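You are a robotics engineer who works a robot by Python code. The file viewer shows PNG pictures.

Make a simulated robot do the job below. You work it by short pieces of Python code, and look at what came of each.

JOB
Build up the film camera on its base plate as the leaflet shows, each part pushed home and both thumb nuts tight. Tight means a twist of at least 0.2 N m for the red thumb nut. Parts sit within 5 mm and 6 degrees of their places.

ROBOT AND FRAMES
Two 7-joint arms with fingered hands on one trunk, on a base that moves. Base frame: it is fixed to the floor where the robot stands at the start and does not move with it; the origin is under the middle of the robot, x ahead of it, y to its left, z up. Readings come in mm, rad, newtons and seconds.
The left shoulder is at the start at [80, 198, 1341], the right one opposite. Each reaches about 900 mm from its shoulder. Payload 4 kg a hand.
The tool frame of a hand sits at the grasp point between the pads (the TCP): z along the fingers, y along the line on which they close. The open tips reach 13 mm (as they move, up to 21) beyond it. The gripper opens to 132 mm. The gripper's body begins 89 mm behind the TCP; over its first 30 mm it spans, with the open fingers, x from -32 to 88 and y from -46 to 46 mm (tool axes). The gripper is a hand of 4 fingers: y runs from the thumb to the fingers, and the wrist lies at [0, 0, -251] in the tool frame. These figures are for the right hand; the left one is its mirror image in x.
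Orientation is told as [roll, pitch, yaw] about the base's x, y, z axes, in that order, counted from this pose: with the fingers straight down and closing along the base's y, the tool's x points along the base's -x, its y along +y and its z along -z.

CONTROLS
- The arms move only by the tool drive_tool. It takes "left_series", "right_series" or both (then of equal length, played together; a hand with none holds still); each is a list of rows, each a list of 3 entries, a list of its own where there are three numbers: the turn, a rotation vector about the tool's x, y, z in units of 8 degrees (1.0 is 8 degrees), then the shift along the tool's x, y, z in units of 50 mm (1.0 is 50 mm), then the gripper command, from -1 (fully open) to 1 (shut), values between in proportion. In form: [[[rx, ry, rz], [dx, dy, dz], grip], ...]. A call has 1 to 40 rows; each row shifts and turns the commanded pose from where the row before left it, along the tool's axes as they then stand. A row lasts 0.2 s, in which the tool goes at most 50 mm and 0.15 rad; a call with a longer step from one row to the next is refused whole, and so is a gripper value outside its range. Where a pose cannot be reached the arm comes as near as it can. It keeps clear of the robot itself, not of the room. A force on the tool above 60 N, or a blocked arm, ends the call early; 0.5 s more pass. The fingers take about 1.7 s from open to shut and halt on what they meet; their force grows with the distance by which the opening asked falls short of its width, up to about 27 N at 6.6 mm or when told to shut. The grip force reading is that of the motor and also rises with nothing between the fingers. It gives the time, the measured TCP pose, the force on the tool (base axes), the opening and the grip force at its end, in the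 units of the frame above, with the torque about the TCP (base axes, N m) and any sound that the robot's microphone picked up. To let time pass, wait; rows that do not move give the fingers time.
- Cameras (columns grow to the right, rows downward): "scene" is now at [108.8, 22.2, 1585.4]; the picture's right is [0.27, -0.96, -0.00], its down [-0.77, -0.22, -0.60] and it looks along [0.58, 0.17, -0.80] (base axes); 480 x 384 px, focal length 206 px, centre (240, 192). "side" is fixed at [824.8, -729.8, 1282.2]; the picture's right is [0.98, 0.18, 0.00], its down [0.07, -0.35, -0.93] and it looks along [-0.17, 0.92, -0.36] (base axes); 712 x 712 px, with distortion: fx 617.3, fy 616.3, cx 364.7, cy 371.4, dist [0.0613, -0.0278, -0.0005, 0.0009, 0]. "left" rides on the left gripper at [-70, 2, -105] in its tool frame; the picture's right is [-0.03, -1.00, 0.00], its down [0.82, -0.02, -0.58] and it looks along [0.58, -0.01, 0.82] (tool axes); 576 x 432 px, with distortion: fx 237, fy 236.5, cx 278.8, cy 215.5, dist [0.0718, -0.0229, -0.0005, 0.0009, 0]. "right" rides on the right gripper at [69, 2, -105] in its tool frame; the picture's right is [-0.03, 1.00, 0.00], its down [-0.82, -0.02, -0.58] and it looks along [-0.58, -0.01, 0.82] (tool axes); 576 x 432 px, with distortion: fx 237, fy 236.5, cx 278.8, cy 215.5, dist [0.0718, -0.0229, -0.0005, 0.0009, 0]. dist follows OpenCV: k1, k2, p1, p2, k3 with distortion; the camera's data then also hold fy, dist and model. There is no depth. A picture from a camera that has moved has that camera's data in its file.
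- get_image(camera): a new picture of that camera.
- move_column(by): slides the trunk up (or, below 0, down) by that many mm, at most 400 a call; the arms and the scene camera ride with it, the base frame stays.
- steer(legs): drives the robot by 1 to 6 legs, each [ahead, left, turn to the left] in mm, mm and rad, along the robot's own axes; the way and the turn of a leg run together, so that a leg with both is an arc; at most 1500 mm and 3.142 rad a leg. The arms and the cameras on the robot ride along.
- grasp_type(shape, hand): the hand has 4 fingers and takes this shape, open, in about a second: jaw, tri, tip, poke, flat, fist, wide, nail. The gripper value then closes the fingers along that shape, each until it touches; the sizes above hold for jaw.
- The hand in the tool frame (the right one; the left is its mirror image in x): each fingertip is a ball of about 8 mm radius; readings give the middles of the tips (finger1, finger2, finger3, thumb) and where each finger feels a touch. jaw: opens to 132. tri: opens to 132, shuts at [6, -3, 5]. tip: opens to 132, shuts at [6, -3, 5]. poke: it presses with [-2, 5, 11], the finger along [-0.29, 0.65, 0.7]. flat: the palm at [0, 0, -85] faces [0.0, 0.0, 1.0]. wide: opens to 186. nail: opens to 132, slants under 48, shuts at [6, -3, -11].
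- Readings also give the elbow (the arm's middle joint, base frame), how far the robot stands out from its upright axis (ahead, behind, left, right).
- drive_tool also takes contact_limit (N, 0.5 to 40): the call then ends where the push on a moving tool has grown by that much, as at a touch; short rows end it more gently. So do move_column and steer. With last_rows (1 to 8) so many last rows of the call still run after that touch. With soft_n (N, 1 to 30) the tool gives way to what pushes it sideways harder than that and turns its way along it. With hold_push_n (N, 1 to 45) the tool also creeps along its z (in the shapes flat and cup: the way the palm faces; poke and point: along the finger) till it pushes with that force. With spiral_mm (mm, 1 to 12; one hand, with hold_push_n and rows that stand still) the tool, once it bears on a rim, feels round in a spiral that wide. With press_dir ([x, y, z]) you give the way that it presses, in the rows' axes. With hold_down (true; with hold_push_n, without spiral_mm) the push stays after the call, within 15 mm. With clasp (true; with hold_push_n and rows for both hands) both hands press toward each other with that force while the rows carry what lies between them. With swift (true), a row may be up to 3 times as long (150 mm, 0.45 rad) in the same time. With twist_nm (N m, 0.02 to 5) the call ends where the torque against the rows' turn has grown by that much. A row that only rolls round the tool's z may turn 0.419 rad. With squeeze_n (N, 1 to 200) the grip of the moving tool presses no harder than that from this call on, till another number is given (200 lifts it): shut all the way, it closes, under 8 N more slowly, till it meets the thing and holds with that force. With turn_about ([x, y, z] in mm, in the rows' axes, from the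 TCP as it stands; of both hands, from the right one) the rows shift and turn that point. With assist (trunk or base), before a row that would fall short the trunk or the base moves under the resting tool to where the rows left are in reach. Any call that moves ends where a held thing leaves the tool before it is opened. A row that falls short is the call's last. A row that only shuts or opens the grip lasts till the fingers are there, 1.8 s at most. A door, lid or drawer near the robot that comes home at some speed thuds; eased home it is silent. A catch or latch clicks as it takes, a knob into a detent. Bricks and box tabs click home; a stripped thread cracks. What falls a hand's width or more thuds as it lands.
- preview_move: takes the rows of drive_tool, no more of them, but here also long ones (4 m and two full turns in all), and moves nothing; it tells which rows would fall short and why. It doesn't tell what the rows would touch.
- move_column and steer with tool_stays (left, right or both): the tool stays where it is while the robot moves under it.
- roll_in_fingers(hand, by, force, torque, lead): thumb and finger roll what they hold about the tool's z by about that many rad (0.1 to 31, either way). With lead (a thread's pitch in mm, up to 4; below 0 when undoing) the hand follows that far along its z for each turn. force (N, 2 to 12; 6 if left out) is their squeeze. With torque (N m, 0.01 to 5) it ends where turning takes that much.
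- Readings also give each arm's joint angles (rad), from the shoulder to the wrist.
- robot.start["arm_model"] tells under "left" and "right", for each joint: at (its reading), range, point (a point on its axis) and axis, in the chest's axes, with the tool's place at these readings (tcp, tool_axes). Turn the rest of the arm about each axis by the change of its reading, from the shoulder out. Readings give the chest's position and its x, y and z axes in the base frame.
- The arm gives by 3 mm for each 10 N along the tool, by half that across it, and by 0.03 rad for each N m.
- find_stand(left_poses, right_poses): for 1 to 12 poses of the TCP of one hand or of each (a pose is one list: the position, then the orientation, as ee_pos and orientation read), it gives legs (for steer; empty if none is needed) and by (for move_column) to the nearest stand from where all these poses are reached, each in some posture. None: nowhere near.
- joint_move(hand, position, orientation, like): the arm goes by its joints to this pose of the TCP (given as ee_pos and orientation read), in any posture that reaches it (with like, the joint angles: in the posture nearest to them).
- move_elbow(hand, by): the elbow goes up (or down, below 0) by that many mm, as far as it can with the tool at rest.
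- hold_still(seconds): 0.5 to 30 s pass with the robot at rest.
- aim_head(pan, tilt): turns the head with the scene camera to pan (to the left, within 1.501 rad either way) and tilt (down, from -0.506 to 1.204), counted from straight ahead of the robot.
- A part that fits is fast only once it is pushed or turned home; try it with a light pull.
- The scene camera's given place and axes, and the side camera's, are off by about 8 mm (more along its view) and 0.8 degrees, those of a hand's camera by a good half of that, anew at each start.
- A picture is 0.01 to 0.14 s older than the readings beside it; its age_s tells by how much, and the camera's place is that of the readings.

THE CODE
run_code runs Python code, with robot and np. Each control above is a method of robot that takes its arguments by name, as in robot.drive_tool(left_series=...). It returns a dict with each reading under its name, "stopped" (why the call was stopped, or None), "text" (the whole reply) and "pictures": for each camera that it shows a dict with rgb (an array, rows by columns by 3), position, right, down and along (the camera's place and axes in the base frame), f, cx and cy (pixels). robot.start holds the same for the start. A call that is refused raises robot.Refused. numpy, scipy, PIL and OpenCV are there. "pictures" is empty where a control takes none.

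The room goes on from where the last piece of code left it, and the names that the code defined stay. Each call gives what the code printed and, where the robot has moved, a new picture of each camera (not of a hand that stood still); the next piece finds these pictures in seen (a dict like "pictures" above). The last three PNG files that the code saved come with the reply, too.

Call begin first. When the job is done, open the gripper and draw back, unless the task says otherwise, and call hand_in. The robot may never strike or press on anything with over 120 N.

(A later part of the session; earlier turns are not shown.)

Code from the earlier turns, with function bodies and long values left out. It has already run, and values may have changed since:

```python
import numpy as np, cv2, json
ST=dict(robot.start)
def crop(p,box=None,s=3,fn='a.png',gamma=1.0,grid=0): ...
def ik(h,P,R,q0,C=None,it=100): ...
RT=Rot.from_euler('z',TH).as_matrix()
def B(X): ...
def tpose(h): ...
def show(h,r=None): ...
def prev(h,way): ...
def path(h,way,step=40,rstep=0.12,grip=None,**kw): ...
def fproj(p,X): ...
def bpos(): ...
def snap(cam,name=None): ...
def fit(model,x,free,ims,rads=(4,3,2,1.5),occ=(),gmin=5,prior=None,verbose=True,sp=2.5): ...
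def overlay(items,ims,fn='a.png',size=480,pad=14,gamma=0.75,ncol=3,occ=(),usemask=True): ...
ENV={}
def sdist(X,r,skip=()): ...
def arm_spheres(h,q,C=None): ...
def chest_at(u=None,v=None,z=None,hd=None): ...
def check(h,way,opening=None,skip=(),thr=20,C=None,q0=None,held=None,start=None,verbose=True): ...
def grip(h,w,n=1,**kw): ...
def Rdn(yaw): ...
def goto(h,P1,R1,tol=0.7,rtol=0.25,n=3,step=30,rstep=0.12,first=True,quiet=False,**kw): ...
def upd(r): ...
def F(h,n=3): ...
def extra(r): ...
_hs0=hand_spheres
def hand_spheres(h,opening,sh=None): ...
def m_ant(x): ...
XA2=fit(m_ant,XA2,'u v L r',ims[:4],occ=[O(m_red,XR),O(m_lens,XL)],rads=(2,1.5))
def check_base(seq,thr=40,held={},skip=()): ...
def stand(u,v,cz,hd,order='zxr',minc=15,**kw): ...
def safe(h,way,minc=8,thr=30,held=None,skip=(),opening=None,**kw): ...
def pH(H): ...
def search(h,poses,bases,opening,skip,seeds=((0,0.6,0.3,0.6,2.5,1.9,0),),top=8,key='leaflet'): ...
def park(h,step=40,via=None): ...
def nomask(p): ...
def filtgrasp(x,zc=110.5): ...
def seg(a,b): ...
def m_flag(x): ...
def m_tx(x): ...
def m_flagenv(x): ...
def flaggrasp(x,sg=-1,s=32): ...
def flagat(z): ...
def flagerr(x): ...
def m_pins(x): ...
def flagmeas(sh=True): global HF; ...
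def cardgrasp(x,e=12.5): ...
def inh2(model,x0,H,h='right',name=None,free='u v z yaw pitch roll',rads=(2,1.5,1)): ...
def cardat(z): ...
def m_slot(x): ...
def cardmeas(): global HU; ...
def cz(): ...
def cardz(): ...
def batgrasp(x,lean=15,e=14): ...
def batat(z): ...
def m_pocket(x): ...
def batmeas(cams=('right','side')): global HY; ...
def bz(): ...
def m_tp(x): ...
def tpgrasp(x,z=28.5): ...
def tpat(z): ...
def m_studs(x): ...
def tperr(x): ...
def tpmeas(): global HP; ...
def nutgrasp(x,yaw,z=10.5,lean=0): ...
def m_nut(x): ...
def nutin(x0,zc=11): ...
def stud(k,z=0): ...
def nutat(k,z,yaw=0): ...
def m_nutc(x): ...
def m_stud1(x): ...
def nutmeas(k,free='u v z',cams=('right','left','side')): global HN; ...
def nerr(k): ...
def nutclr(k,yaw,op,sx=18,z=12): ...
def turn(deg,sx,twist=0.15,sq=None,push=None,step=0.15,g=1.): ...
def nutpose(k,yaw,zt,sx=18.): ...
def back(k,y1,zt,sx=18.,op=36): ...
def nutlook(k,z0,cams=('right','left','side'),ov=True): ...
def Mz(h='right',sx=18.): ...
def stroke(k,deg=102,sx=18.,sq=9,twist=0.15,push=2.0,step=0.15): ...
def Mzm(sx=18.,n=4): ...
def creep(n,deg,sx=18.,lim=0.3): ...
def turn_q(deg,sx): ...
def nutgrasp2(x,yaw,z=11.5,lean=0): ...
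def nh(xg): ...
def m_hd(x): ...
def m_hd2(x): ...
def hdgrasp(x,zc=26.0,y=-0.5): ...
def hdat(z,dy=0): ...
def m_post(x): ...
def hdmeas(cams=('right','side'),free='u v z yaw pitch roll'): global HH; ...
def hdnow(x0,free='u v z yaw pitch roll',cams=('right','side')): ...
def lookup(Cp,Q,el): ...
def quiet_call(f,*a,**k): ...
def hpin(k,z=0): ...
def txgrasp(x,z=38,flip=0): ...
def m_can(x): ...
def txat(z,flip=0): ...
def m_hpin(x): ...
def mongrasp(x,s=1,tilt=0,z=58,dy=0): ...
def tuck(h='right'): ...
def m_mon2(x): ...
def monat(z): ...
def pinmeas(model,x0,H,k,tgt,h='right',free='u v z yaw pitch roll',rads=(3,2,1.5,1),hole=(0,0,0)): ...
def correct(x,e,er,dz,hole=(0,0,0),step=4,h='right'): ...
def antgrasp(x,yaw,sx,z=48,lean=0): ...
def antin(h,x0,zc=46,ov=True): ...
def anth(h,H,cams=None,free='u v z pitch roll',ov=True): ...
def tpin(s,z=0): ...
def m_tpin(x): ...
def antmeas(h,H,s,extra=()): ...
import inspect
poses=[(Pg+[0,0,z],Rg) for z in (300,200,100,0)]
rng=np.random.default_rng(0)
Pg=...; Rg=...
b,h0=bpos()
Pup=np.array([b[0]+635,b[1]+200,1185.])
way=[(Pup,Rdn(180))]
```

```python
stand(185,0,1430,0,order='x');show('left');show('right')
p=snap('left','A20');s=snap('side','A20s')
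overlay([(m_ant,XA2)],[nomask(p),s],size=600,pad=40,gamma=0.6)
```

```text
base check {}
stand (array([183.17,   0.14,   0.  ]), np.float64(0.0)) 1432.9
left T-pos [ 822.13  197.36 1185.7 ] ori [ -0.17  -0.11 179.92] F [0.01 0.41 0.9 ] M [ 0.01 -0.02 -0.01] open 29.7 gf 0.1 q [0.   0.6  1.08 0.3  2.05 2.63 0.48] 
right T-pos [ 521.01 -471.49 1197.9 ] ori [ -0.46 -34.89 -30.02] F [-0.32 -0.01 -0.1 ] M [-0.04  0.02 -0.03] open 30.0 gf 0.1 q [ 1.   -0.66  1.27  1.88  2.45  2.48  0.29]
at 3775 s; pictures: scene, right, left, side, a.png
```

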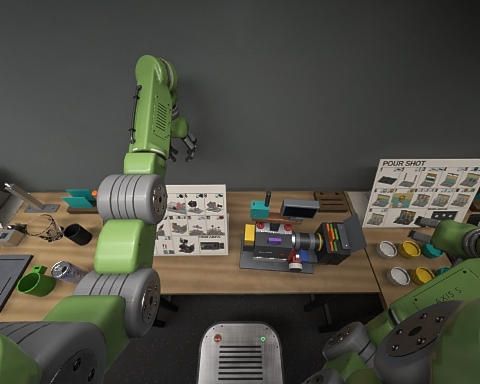

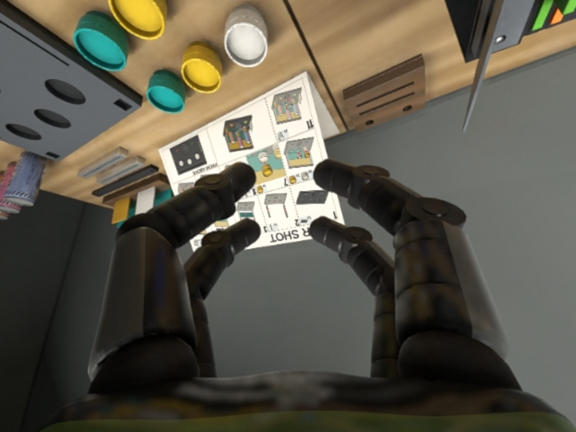

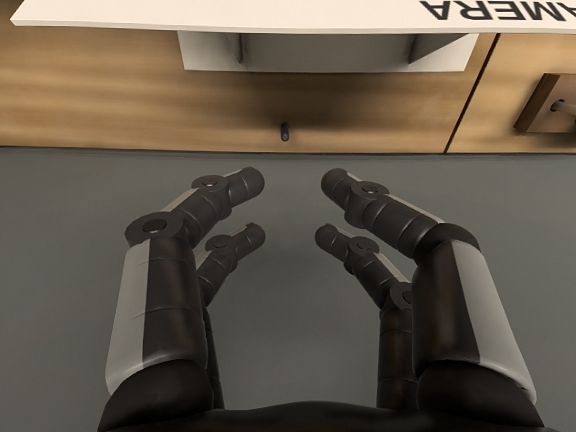

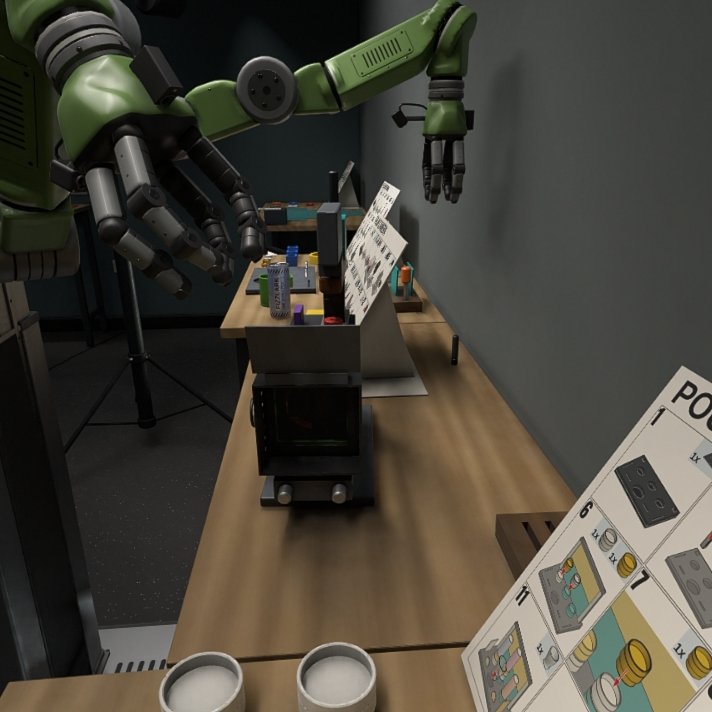

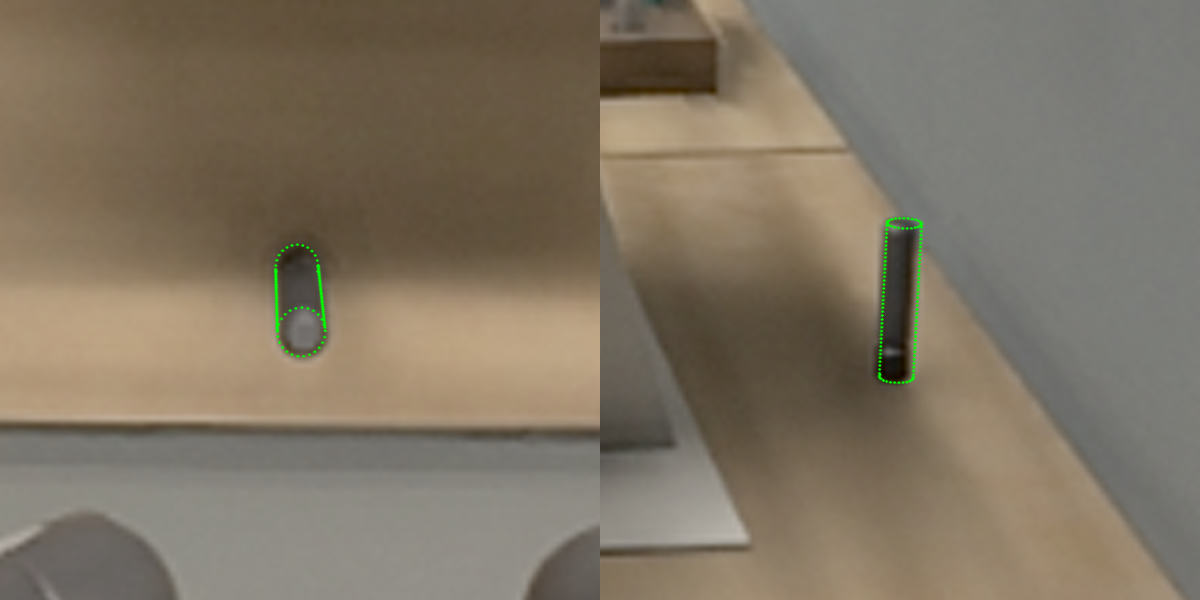

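```python
Pg,Rg=antgrasp(XA2,180,18,z=50,lean=1);print(Pg,Rg.round(3))
way=[(Pg+[0,0,z],Rg) for z in (250,160,110,60,0)]
prev('left',way);f,w,qs=check('left',way,thr=50,skip=('ant2',));print(np.round(qs,2))
safe('left',way[:2],step=20,skip=('ant2',),quiet=True);show('left');print(ST['left_elbow'])
check('left',way[2:],thr=50,skip=('ant2',))
crop(snap('side'),(300,40,520,400),3,'a.png',gamma=0.7);
```

```text
[844.56 201.11 914.19] [[ 1.   -0.    0.02]
 [-0.   -1.    0.  ]
 [ 0.02 -0.   -1.  ]]
every row is in reach
left fingertips at the last pose, as now bent (base frame): [[743.0, 398.0, 911.0], [778.0, 408.0, 912.0], [765.0, 452.0, 912.0], [731.0, 441.0, 911.0]]
check left IKfail [] near {'wall': (14, 4, 'cam'), 'leaflet': (3, 3, 'cam'), 'table': (41, 4, 'finger')} q_end [0.01 0.76 0.19 0.5  2.62 1.71 1.04]
[[0.01 0.68 0.88 0.4  2.15 2.51 0.57]
 [0.01 0.6  0.68 0.55 2.31 2.29 0.73]
 [0.01 0.6  0.55 0.59 2.4  2.14 0.83]
 [0.01 0.64 0.41 0.58 2.5  1.96 0.92]
 [0.01 0.76 0.19 0.5  2.62 1.71 1.04]]
check left IKfail [] near {'wall': (14, 1, 'cam')} q_end [0.01 0.6  0.68 0.55 2.31 2.29 0.73]
left T-pos [ 841.44  200.89 1076.1 ] ori [  0.     1.09 179.92] F [ 0.78 -0.54 -0.8 ] M [ 0.01 -0.02 -0.02] open 29.7 gf 0.0 q [0.01 0.59 0.69 0.57 2.29 2.31 0.72] 
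[455.3, 337.2, 1277.6]
check left IKfail [] near {'wall': (14, 2, 'cam'), 'leaflet': (3, 1, 'cam'), 'table': (41, 2, 'finger')} q_end [0.01 0.77 0.17 0.49 2.62 1.7  1.05]
at 3778 s; pictures: scene, left, side, a.png
```

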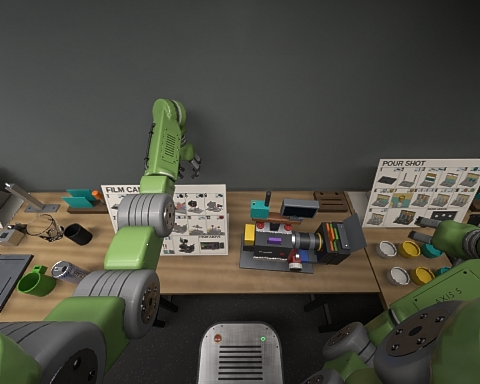

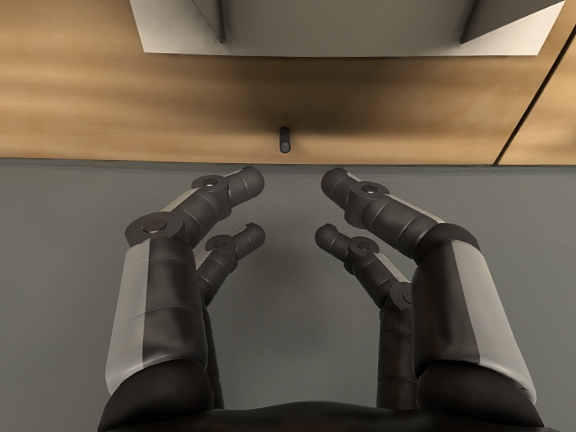

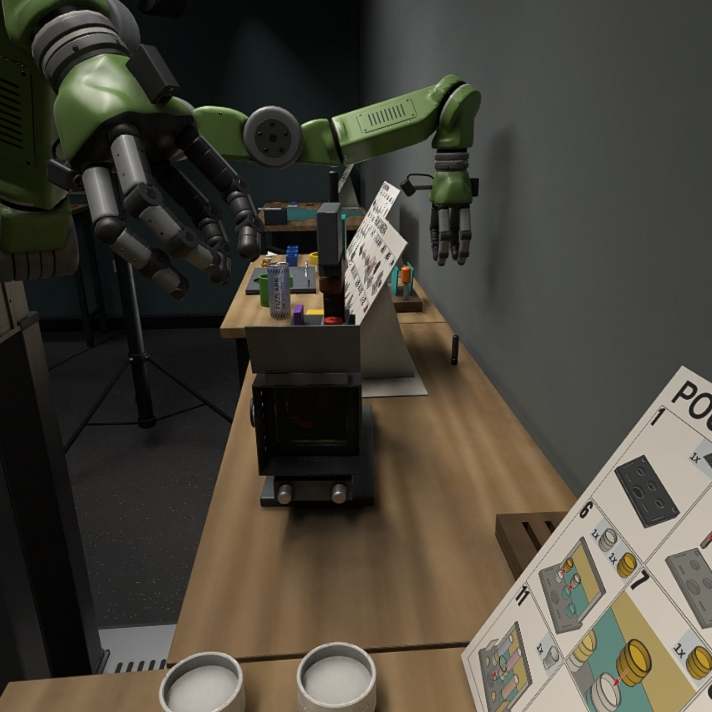

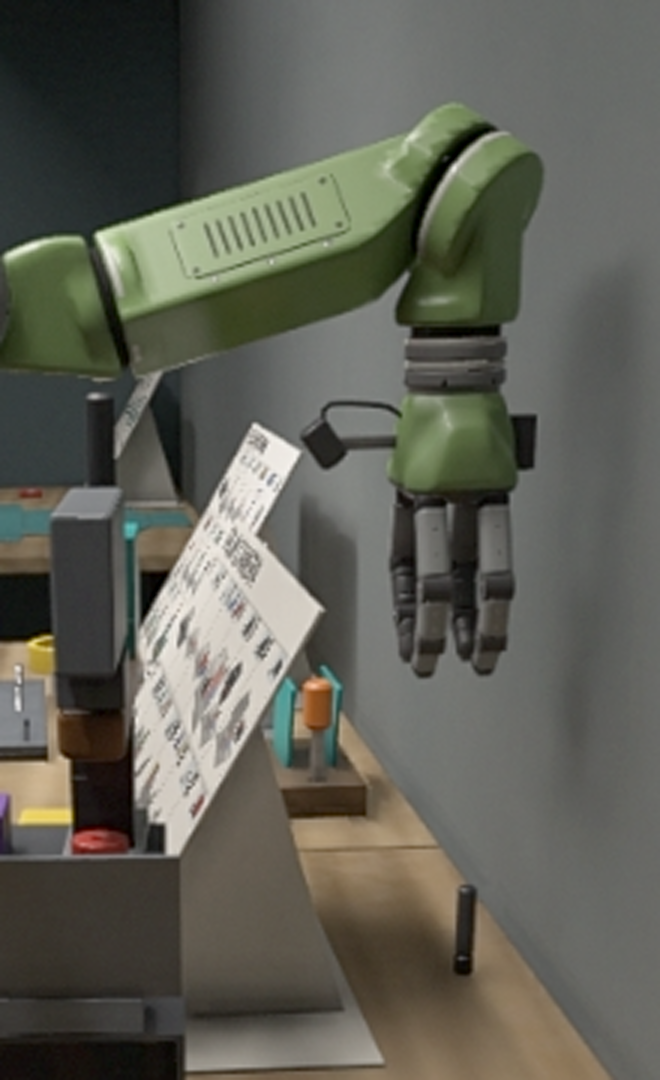

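```python
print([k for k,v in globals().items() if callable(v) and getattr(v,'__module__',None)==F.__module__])
s=snap('side');p=snap('left')
def rayp(p,uv,ax,val):
    from scipy.optimize import least_squares
    oth=[i for i in range(3) if i!=ax]
    def mk(a):
        X=np.zeros(3);X[ax]=val;X[oth]=a;return X
    x0=np.array([800,200,1000.])[oth]
    r=least_squares(lambda a:fproj(p,mk(a)[None])[0]-np.array(uv),x0);return mk(r.x)
P,R=tpose('left');print(P)
for n,uv,v in [('cam left',(400,185.3),195),('wrist right',(480.7,99),190),('box right',(478.7,186),190),('leaf near',(408,242.5),47),('fingerfar',(461,264),178),('fingernear',(441,264.5),178)]:
    print(n,rayp(s,uv,1,v).round(1))
print(ENV['wall'],ENV['leaflet'][:1]);print(_hs0('left',30)[:17])
crop(p,(180,90,400,200),5,'a.png',gamma=0.7,grid=10)
```

```text
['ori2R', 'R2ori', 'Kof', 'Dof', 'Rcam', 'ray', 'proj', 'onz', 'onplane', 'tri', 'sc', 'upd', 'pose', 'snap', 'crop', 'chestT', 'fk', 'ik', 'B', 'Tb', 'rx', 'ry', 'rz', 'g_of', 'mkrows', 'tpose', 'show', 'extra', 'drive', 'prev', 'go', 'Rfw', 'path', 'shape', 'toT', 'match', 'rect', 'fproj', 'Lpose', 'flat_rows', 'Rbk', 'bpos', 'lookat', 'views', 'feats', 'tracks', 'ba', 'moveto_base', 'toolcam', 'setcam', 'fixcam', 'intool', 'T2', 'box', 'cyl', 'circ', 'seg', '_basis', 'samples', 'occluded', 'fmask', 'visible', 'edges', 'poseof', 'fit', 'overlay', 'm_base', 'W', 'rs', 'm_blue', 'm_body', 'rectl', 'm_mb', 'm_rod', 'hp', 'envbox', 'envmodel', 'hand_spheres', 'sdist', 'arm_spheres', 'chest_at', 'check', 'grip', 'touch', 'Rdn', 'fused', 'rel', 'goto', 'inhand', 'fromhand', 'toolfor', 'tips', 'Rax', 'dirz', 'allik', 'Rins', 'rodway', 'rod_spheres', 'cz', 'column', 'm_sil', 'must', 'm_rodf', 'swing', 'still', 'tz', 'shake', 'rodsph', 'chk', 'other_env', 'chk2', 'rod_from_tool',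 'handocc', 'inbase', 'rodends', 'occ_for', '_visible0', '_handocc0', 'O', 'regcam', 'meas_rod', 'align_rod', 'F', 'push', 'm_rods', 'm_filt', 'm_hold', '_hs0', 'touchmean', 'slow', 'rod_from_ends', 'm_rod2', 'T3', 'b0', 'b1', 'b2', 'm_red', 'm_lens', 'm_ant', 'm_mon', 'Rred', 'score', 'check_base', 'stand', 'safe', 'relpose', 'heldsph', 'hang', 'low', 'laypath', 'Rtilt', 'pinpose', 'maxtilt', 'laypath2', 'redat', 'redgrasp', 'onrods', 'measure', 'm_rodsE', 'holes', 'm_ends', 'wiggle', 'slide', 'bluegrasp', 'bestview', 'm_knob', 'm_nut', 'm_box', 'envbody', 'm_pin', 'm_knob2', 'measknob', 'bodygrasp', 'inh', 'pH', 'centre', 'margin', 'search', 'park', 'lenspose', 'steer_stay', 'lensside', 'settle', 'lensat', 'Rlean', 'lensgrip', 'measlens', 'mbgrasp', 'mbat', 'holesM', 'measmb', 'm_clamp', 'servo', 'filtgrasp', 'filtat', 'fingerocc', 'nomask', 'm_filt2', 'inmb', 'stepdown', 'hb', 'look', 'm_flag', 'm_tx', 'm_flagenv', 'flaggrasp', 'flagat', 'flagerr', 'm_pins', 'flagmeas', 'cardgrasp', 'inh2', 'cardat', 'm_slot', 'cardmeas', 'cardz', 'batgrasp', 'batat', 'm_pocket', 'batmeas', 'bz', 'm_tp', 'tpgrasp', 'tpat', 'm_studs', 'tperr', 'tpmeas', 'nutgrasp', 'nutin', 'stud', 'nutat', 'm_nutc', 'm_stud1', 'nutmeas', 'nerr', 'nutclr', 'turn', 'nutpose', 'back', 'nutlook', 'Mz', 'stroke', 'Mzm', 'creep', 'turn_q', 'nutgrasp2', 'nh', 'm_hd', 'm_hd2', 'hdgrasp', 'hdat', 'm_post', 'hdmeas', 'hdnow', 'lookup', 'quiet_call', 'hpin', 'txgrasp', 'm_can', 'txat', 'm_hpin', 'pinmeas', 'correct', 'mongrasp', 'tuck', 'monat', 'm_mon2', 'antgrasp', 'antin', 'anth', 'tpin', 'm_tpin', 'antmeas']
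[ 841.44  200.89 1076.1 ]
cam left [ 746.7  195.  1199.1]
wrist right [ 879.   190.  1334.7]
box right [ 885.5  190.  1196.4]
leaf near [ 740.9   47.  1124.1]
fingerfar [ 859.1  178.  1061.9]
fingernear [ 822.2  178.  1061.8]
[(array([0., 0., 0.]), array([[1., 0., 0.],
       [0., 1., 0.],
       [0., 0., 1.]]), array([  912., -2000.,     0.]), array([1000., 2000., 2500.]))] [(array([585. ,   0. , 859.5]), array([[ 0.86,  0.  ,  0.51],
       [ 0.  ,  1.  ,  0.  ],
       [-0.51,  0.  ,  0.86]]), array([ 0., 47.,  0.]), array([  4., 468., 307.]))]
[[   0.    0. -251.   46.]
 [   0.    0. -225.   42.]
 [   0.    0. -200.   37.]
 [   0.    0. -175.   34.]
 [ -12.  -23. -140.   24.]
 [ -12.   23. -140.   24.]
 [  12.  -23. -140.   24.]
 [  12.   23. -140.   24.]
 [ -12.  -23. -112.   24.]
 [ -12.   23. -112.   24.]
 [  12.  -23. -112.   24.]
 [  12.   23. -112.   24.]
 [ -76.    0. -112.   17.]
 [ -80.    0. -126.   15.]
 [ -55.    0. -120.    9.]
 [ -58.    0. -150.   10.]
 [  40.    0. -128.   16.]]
at 3778 s; pictures: a.png
```

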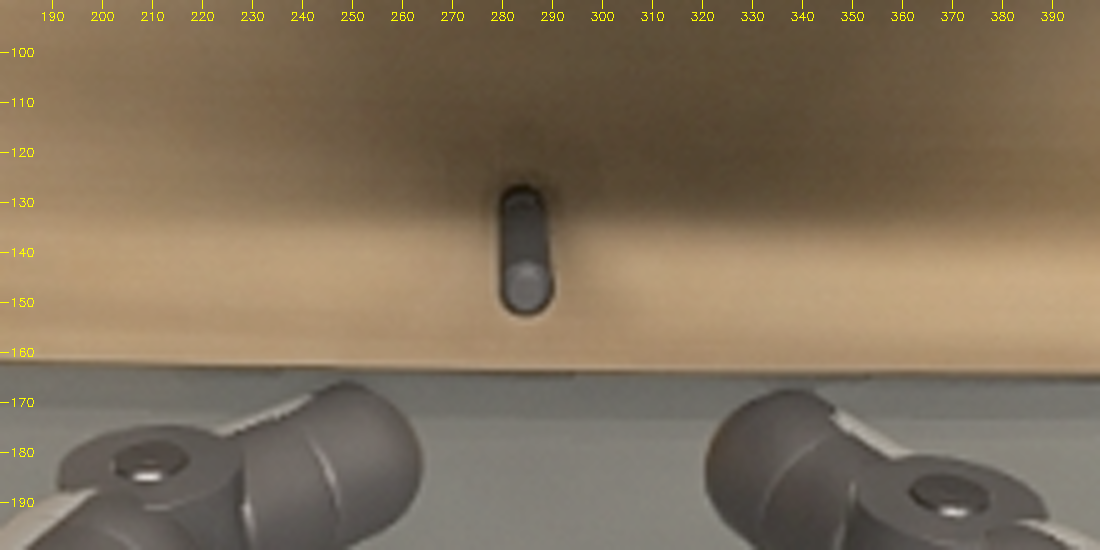

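```python
print(rayp(p,(285,163.5),2,859.5))
Rv=Rdn(180)
goto('left',[851,201,1076],Rv,step=8)
way=[([851,201,1030],Rv)]
check('left',way,thr=50,skip=('ant2',))
r=path('left',way,step=8,contact_limit=4);print(ST['left_elbow'])
crop(snap('side'),(300,60,520,400),3,'a.png',gamma=0.7);
```

```text
[908.45 204.45 859.5 ]
left at [ 850.87  201.34 1075.94] err [ 0.13 -0.34  0.06] [0.36 0.03 0.02] F [ 0.47  0.18 -0.7 ] q [0.01 0.67 0.62 0.53 2.32 2.28 0.73] chestz 1432.4
check left IKfail [] near {'wall': (5, 0, 'cam'), 'leaflet': (20, 0, 'cam')} q_end [0.01 0.68 0.49 0.55 2.4  2.14 0.82]
left T-pos [ 850.93  201.72 1027.2 ] ori [  -0.11    0.29 -179.97] F [-0.48 -0.59  0.5 ] M [-0.   -0.01 -0.02] open 29.8 gf 0.2 q [0.01 0.68 0.49 0.56 2.4  2.13 0.83] 
[464.9, 340.1, 1270.3]
at 3784 s; pictures: scene, left, side, a.png
```

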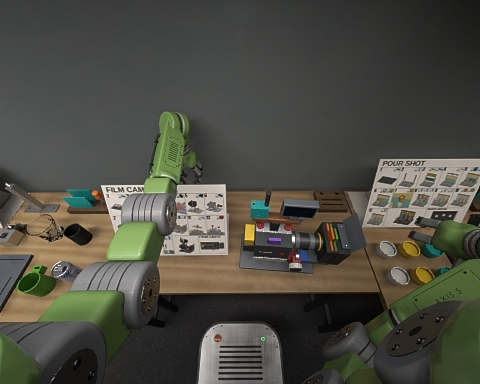

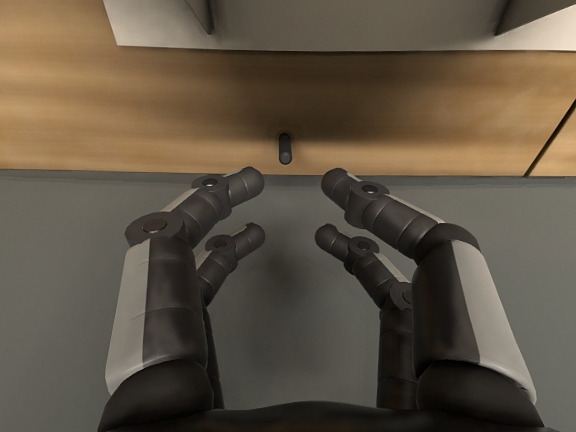

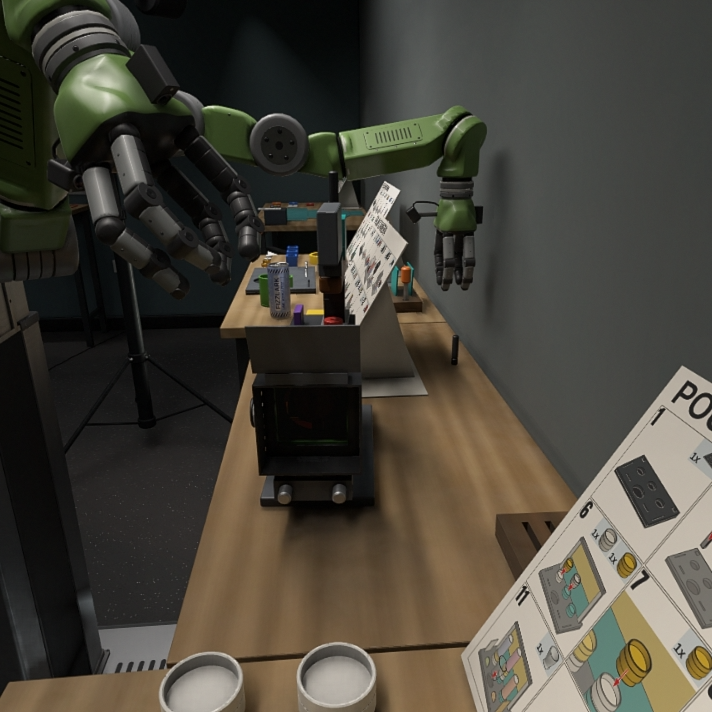

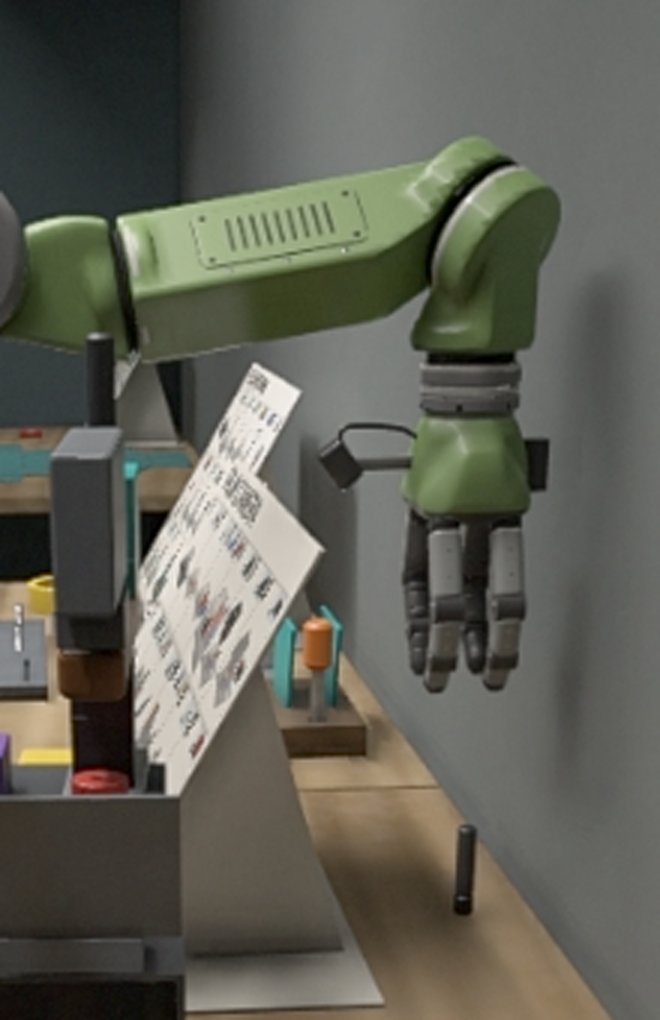

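```python
r=path('left',[([850,201,990],Rv),([847,201,960],Rv)],step=8,contact_limit=4);print(ST['left_elbow'])
p=nomask(snap('left','A21'));s=snap('side','A21s')
XA2n=fit(m_ant,XA2,'u v',[p],rads=(3,2,1.5,1),gmin=3,verbose=False);print(XA2n)
overlay([(m_ant,XA2n)],[p,s],size=600,pad=30,gamma=0.6,fn='b.png') if 'fn' in inspect.signature(overlay).parameters else None
Pg,Rg=antgrasp(XA2n,180,18,z=50,lean=0)
check('left',[(Pg,Rg)],thr=50,skip=('ant2',));prev('left',[(Pg,Rg)])
crop(s,(300,60,520,400),3,'a.png',gamma=0.7);
```

```text
left T-pos [845.46 200.79 962.6 ] ori [  -0.06   -0.06 -179.91] F [ 0.04  0.51 -0.3 ] M [-0.02 -0.05  0.01] open 29.8 gf 0.0 q [0.01 0.71 0.31 0.56 2.52 1.92 0.94] 
[462.8, 338.4, 1248.1]
{'u': 860.9814272536635, 'v': 201.94083939475834, 'z': 859.5, 'L': 58.68482171215432, 'r': 6.104381341813909}
check left IKfail [] near {'wall': (11, 0, 'cam'), 'leaflet': (13, 0, 'arm'), 'table': (42, 0, 'finger')} q_end [0.01 0.79 0.15 0.5  2.62 1.72 1.04]
every row is in reach
left fingertips at the last pose, as now bent (base frame): [[746.0, 399.0, 910.0], [780.0, 408.0, 910.0], [767.0, 453.0, 910.0], [733.0, 442.0, 910.0]]
at 3788 s; pictures: scene, left, side, b.png, a.png
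```

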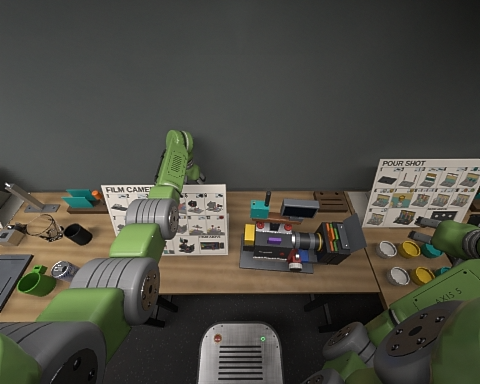

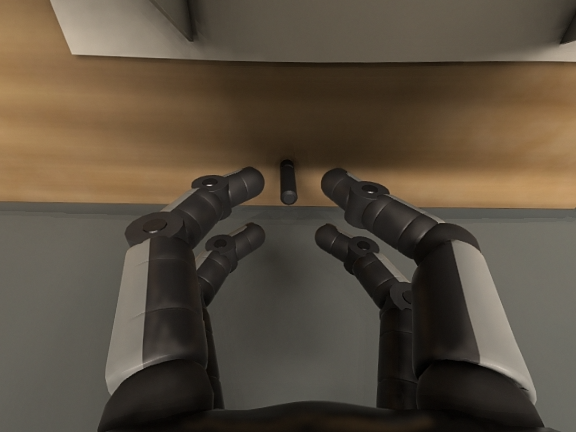

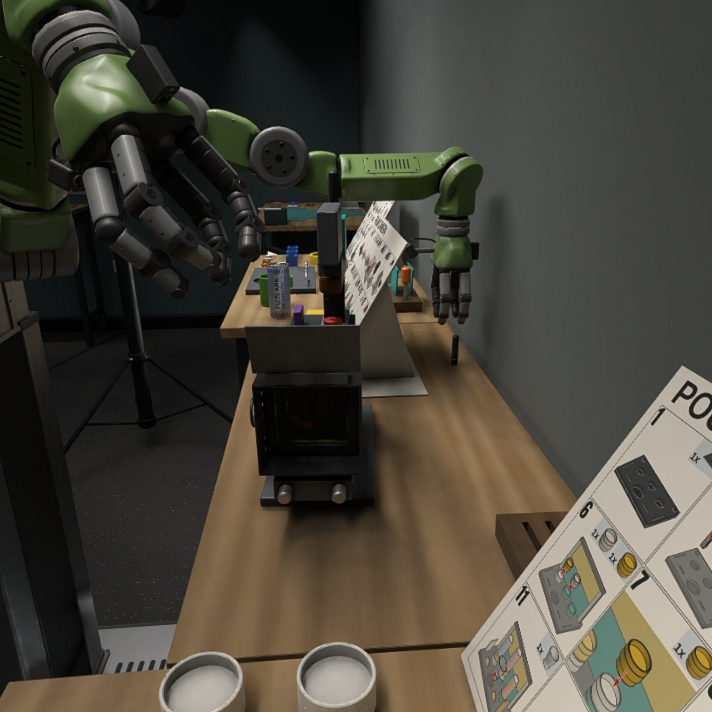

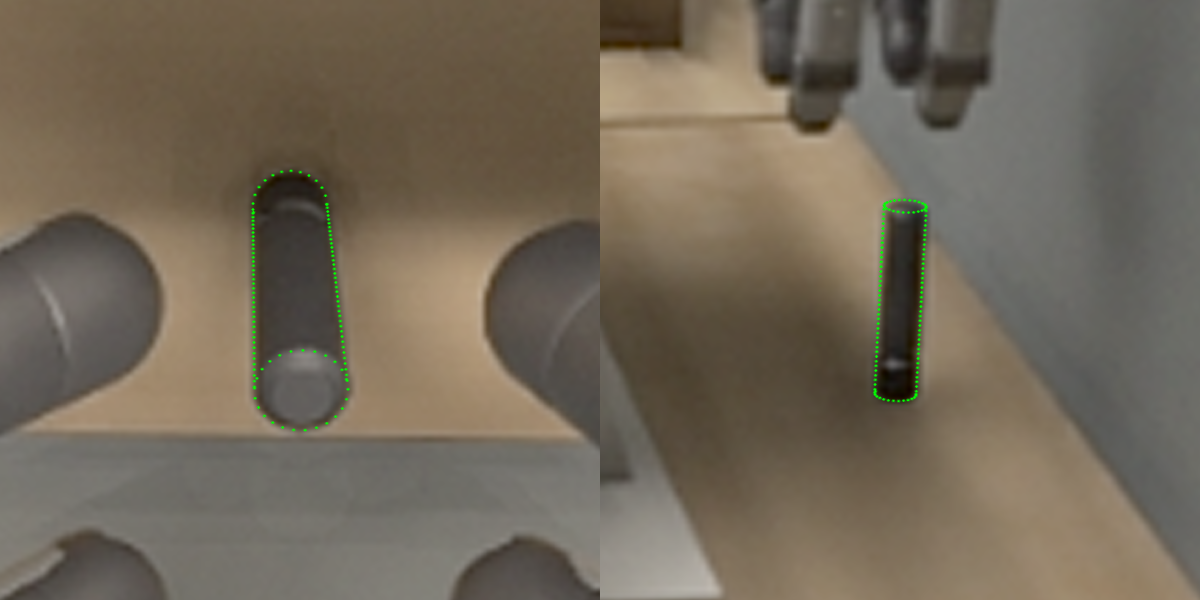

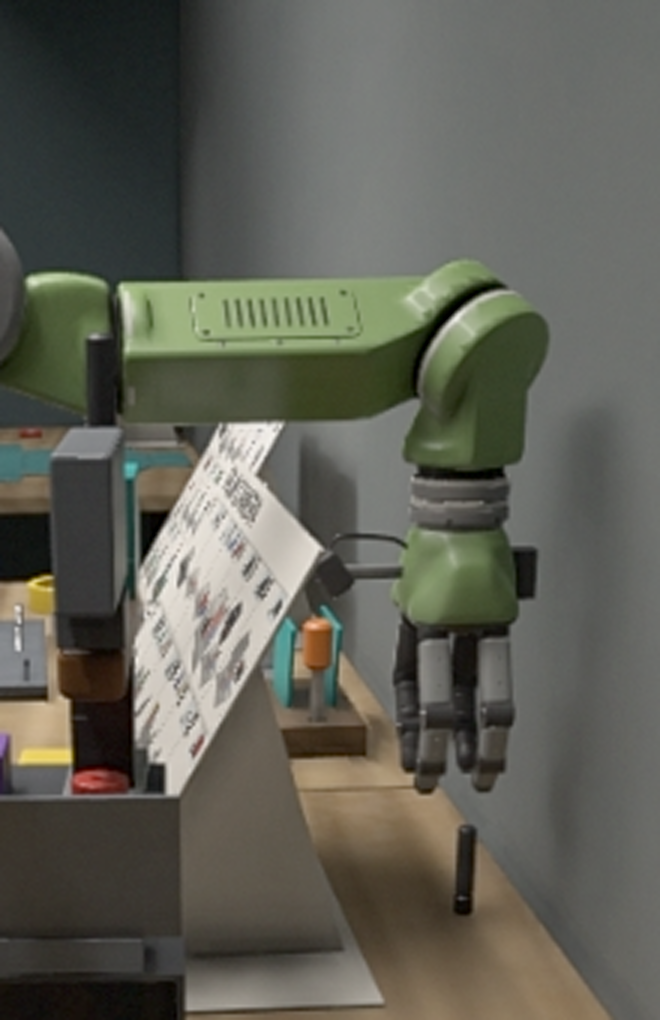

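```python
for v in (165,201,235): print(v,rayp(s,(402,199.6),1,v).round(1))
r=upd(robot.move_elbow(hand='left',by=25));extra(r);show('left',r);print(ST['left_elbow'])
check('left',[(Pg,Rg)],thr=50,skip=('ant2',))
s=snap('side');crop(s,(300,60,520,400),3,'a.png',gamma=0.7);
```

```text
165 [ 746.6  165.  1177.9]
201 [ 751.6  201.  1174.4]
235 [ 756.3  235.  1171. ]
left T-pos [845.85 200.68 962.9 ] ori [ -0.06  -0.06 179.98] F [ 0.69  0.22 -0.9 ] M [ 0.01 -0.   -0.01] open 29.8 gf 0.0 q [0.01 0.69 0.51 0.29 2.58 1.8  1.  ] 
[470.2, 339.6, 1277.8]
check left IKfail [] near {'wall': (11, 0, 'cam'), 'leaflet': (20, 0, 'arm'), 'table': (42, 0, 'finger')} q_end [0.01 0.77 0.3  0.29 2.65 1.63 1.08]
at 3788 s; pictures: scene, side, a.png
```

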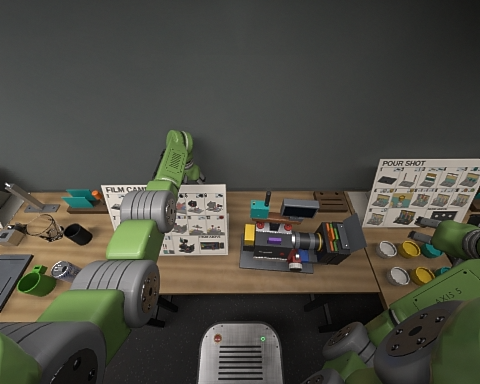

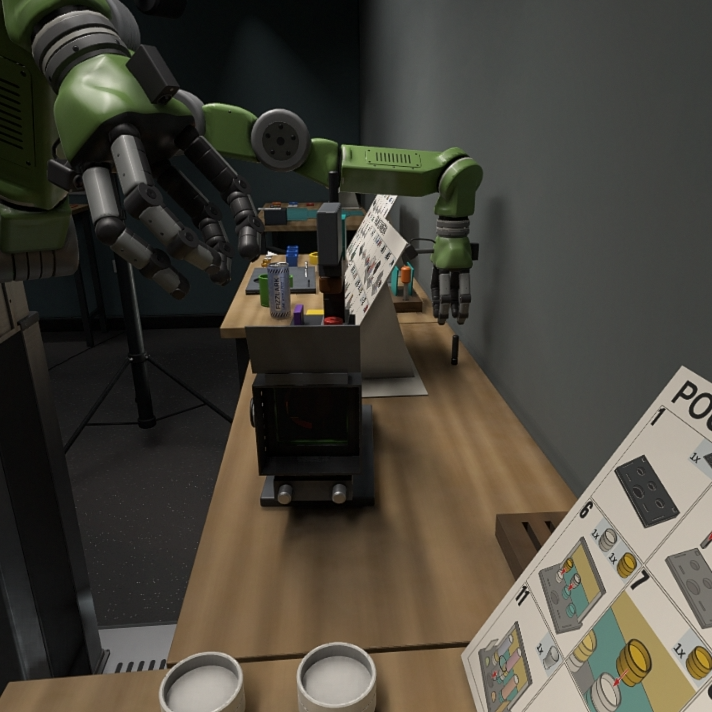

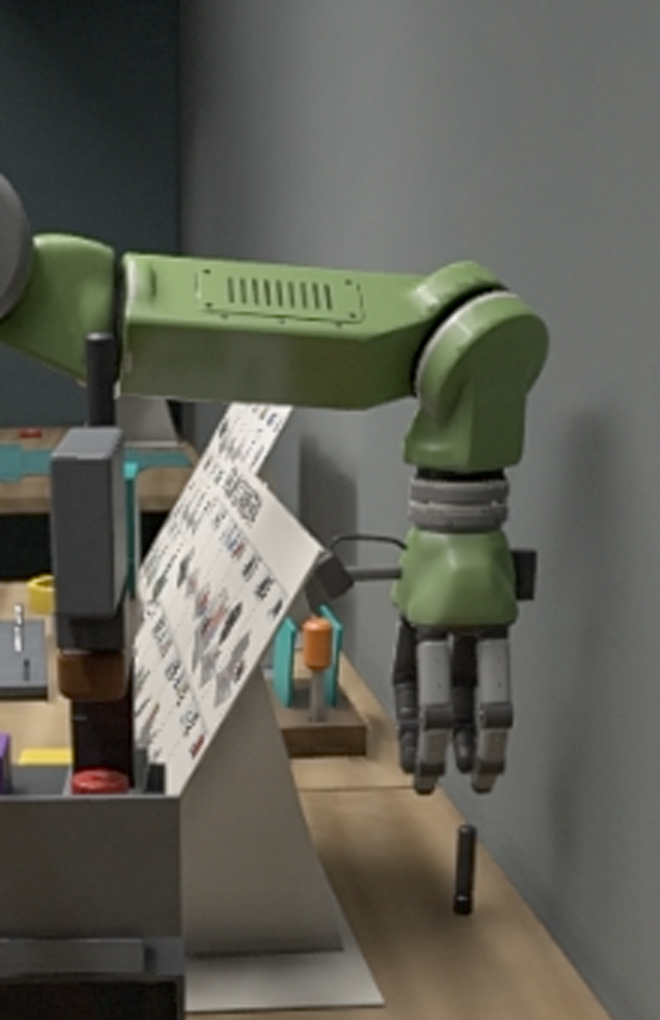

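```python
goto('left',Pg+[0,0,22],Rg,step=8,tol=0.6);print(ST['left_elbow'])
x,c,p=antin('left',XA2n,zc=50);XA2n=x
s=snap('side');crop(s,(300,100,520,400),3,'b.png',gamma=0.7);
Pg,Rg=antgrasp(XA2n,180,18,z=50,lean=0);print(Pg)
check('left',[(Pg,Rg)],thr=50,skip=('ant2',))
```

```text
left at [842.97 202.06 936.87] err [ 0.01 -0.12 -0.37] [-0.01  0.04  0.01] F [ 0.36 -0.21  0.1 ] q [0.01 0.69 0.44 0.32 2.6  1.74 1.03] chestz 1430.9
[465.4, 341.7, 1263.2]
antenna in tool [20.49 -0.28 27.38] tips [[-18.2, 22.5, 4.4], [18.2, 22.8, 5.3], [18.0, -22.9, 4.8], [-17.8, -21.9, 5.3]]
[845.48 202.34 914.5 ]
check left IKfail [] near {'table': (42, 0, 'finger'), 'wall': (11, 0, 'cam'), 'leaflet': (21, 0, 'arm')} q_end [0.01 0.8  0.27 0.29 2.66 1.63 1.07]
at 3793 s; pictures: scene, left, side, a.png, b.png
```

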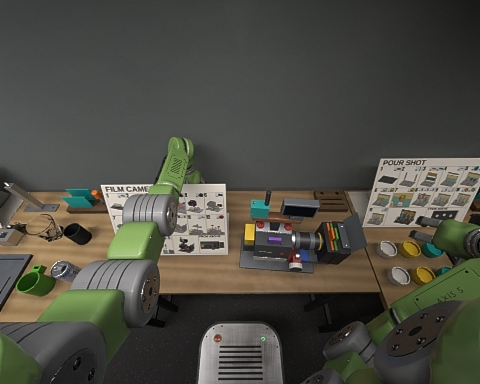

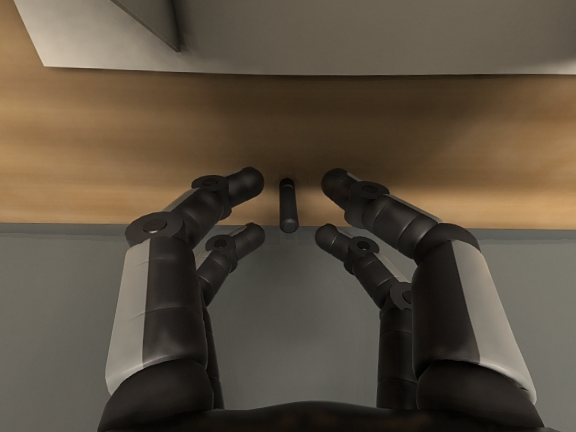

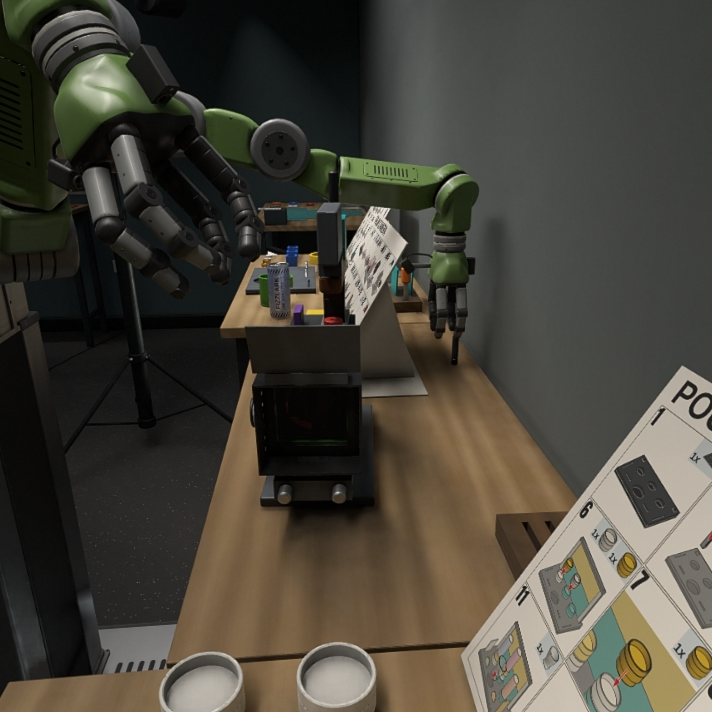

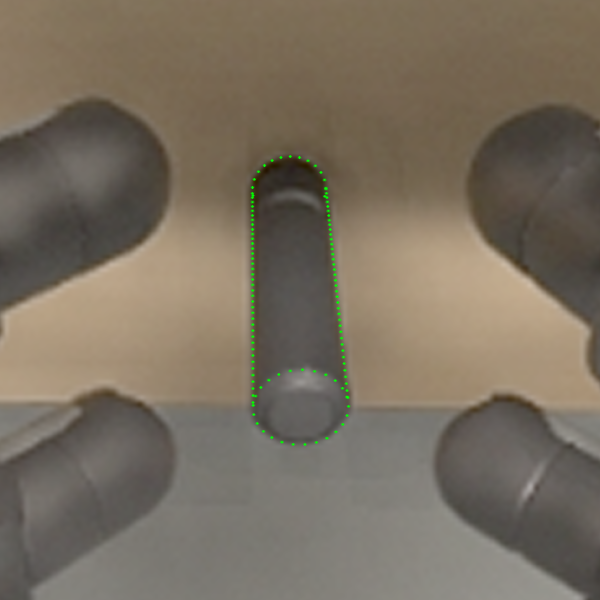

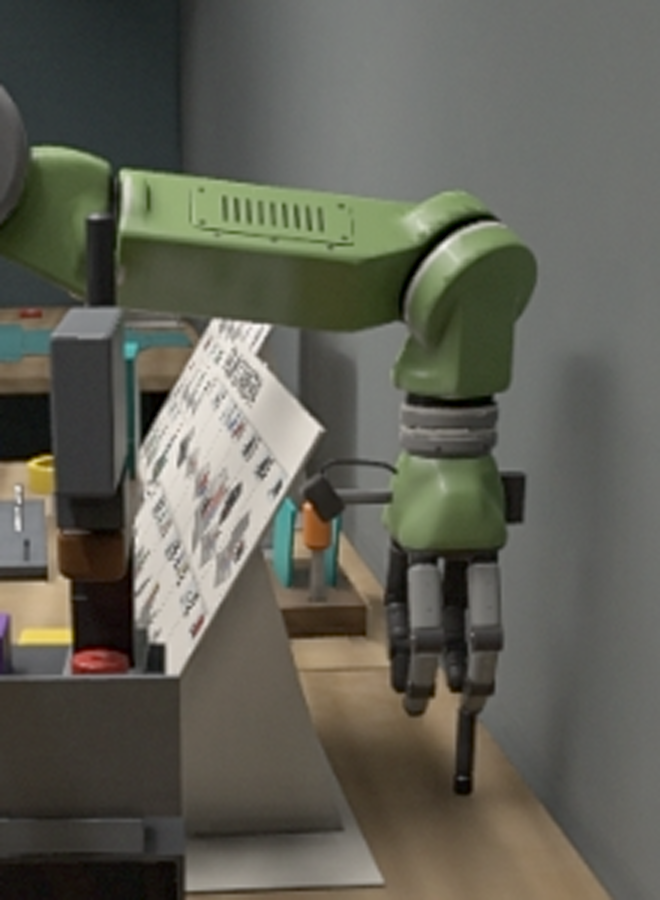

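```python
Pg=np.array([844.6,202.2,913.5])
goto('left',Pg,Rg,step=6,tol=0.6);print(ST['left_elbow'])
x,c,p=antin('left',XA2n,zc=49)
s=snap('side');crop(s,(300,100,520,400),3,'b.png',gamma=0.7);
crop(s,(425,310,480,375),12,'c.png',gamma=0.55,grid=5);
```

```text
left at [843.19 202.23 914.01] err [ 1.41 -0.03 -0.51] [-0.11 -0.15 -0.04] F [-0.06  0.54  0.  ] q [0.01 0.78 0.29 0.31 2.65 1.65 1.07] chestz 1430.9
[475.2, 340.6, 1258.4]
antenna in tool [19.69 -0.09  5.46] tips [[-18.2, 22.5, 4.4], [18.2, 22.8, 5.3], [18.0, -22.9, 4.8], [-17.8, -21.9, 5.3]]
at 3798 s; pictures: scene, left, side, a.png, b.png, c.png
```

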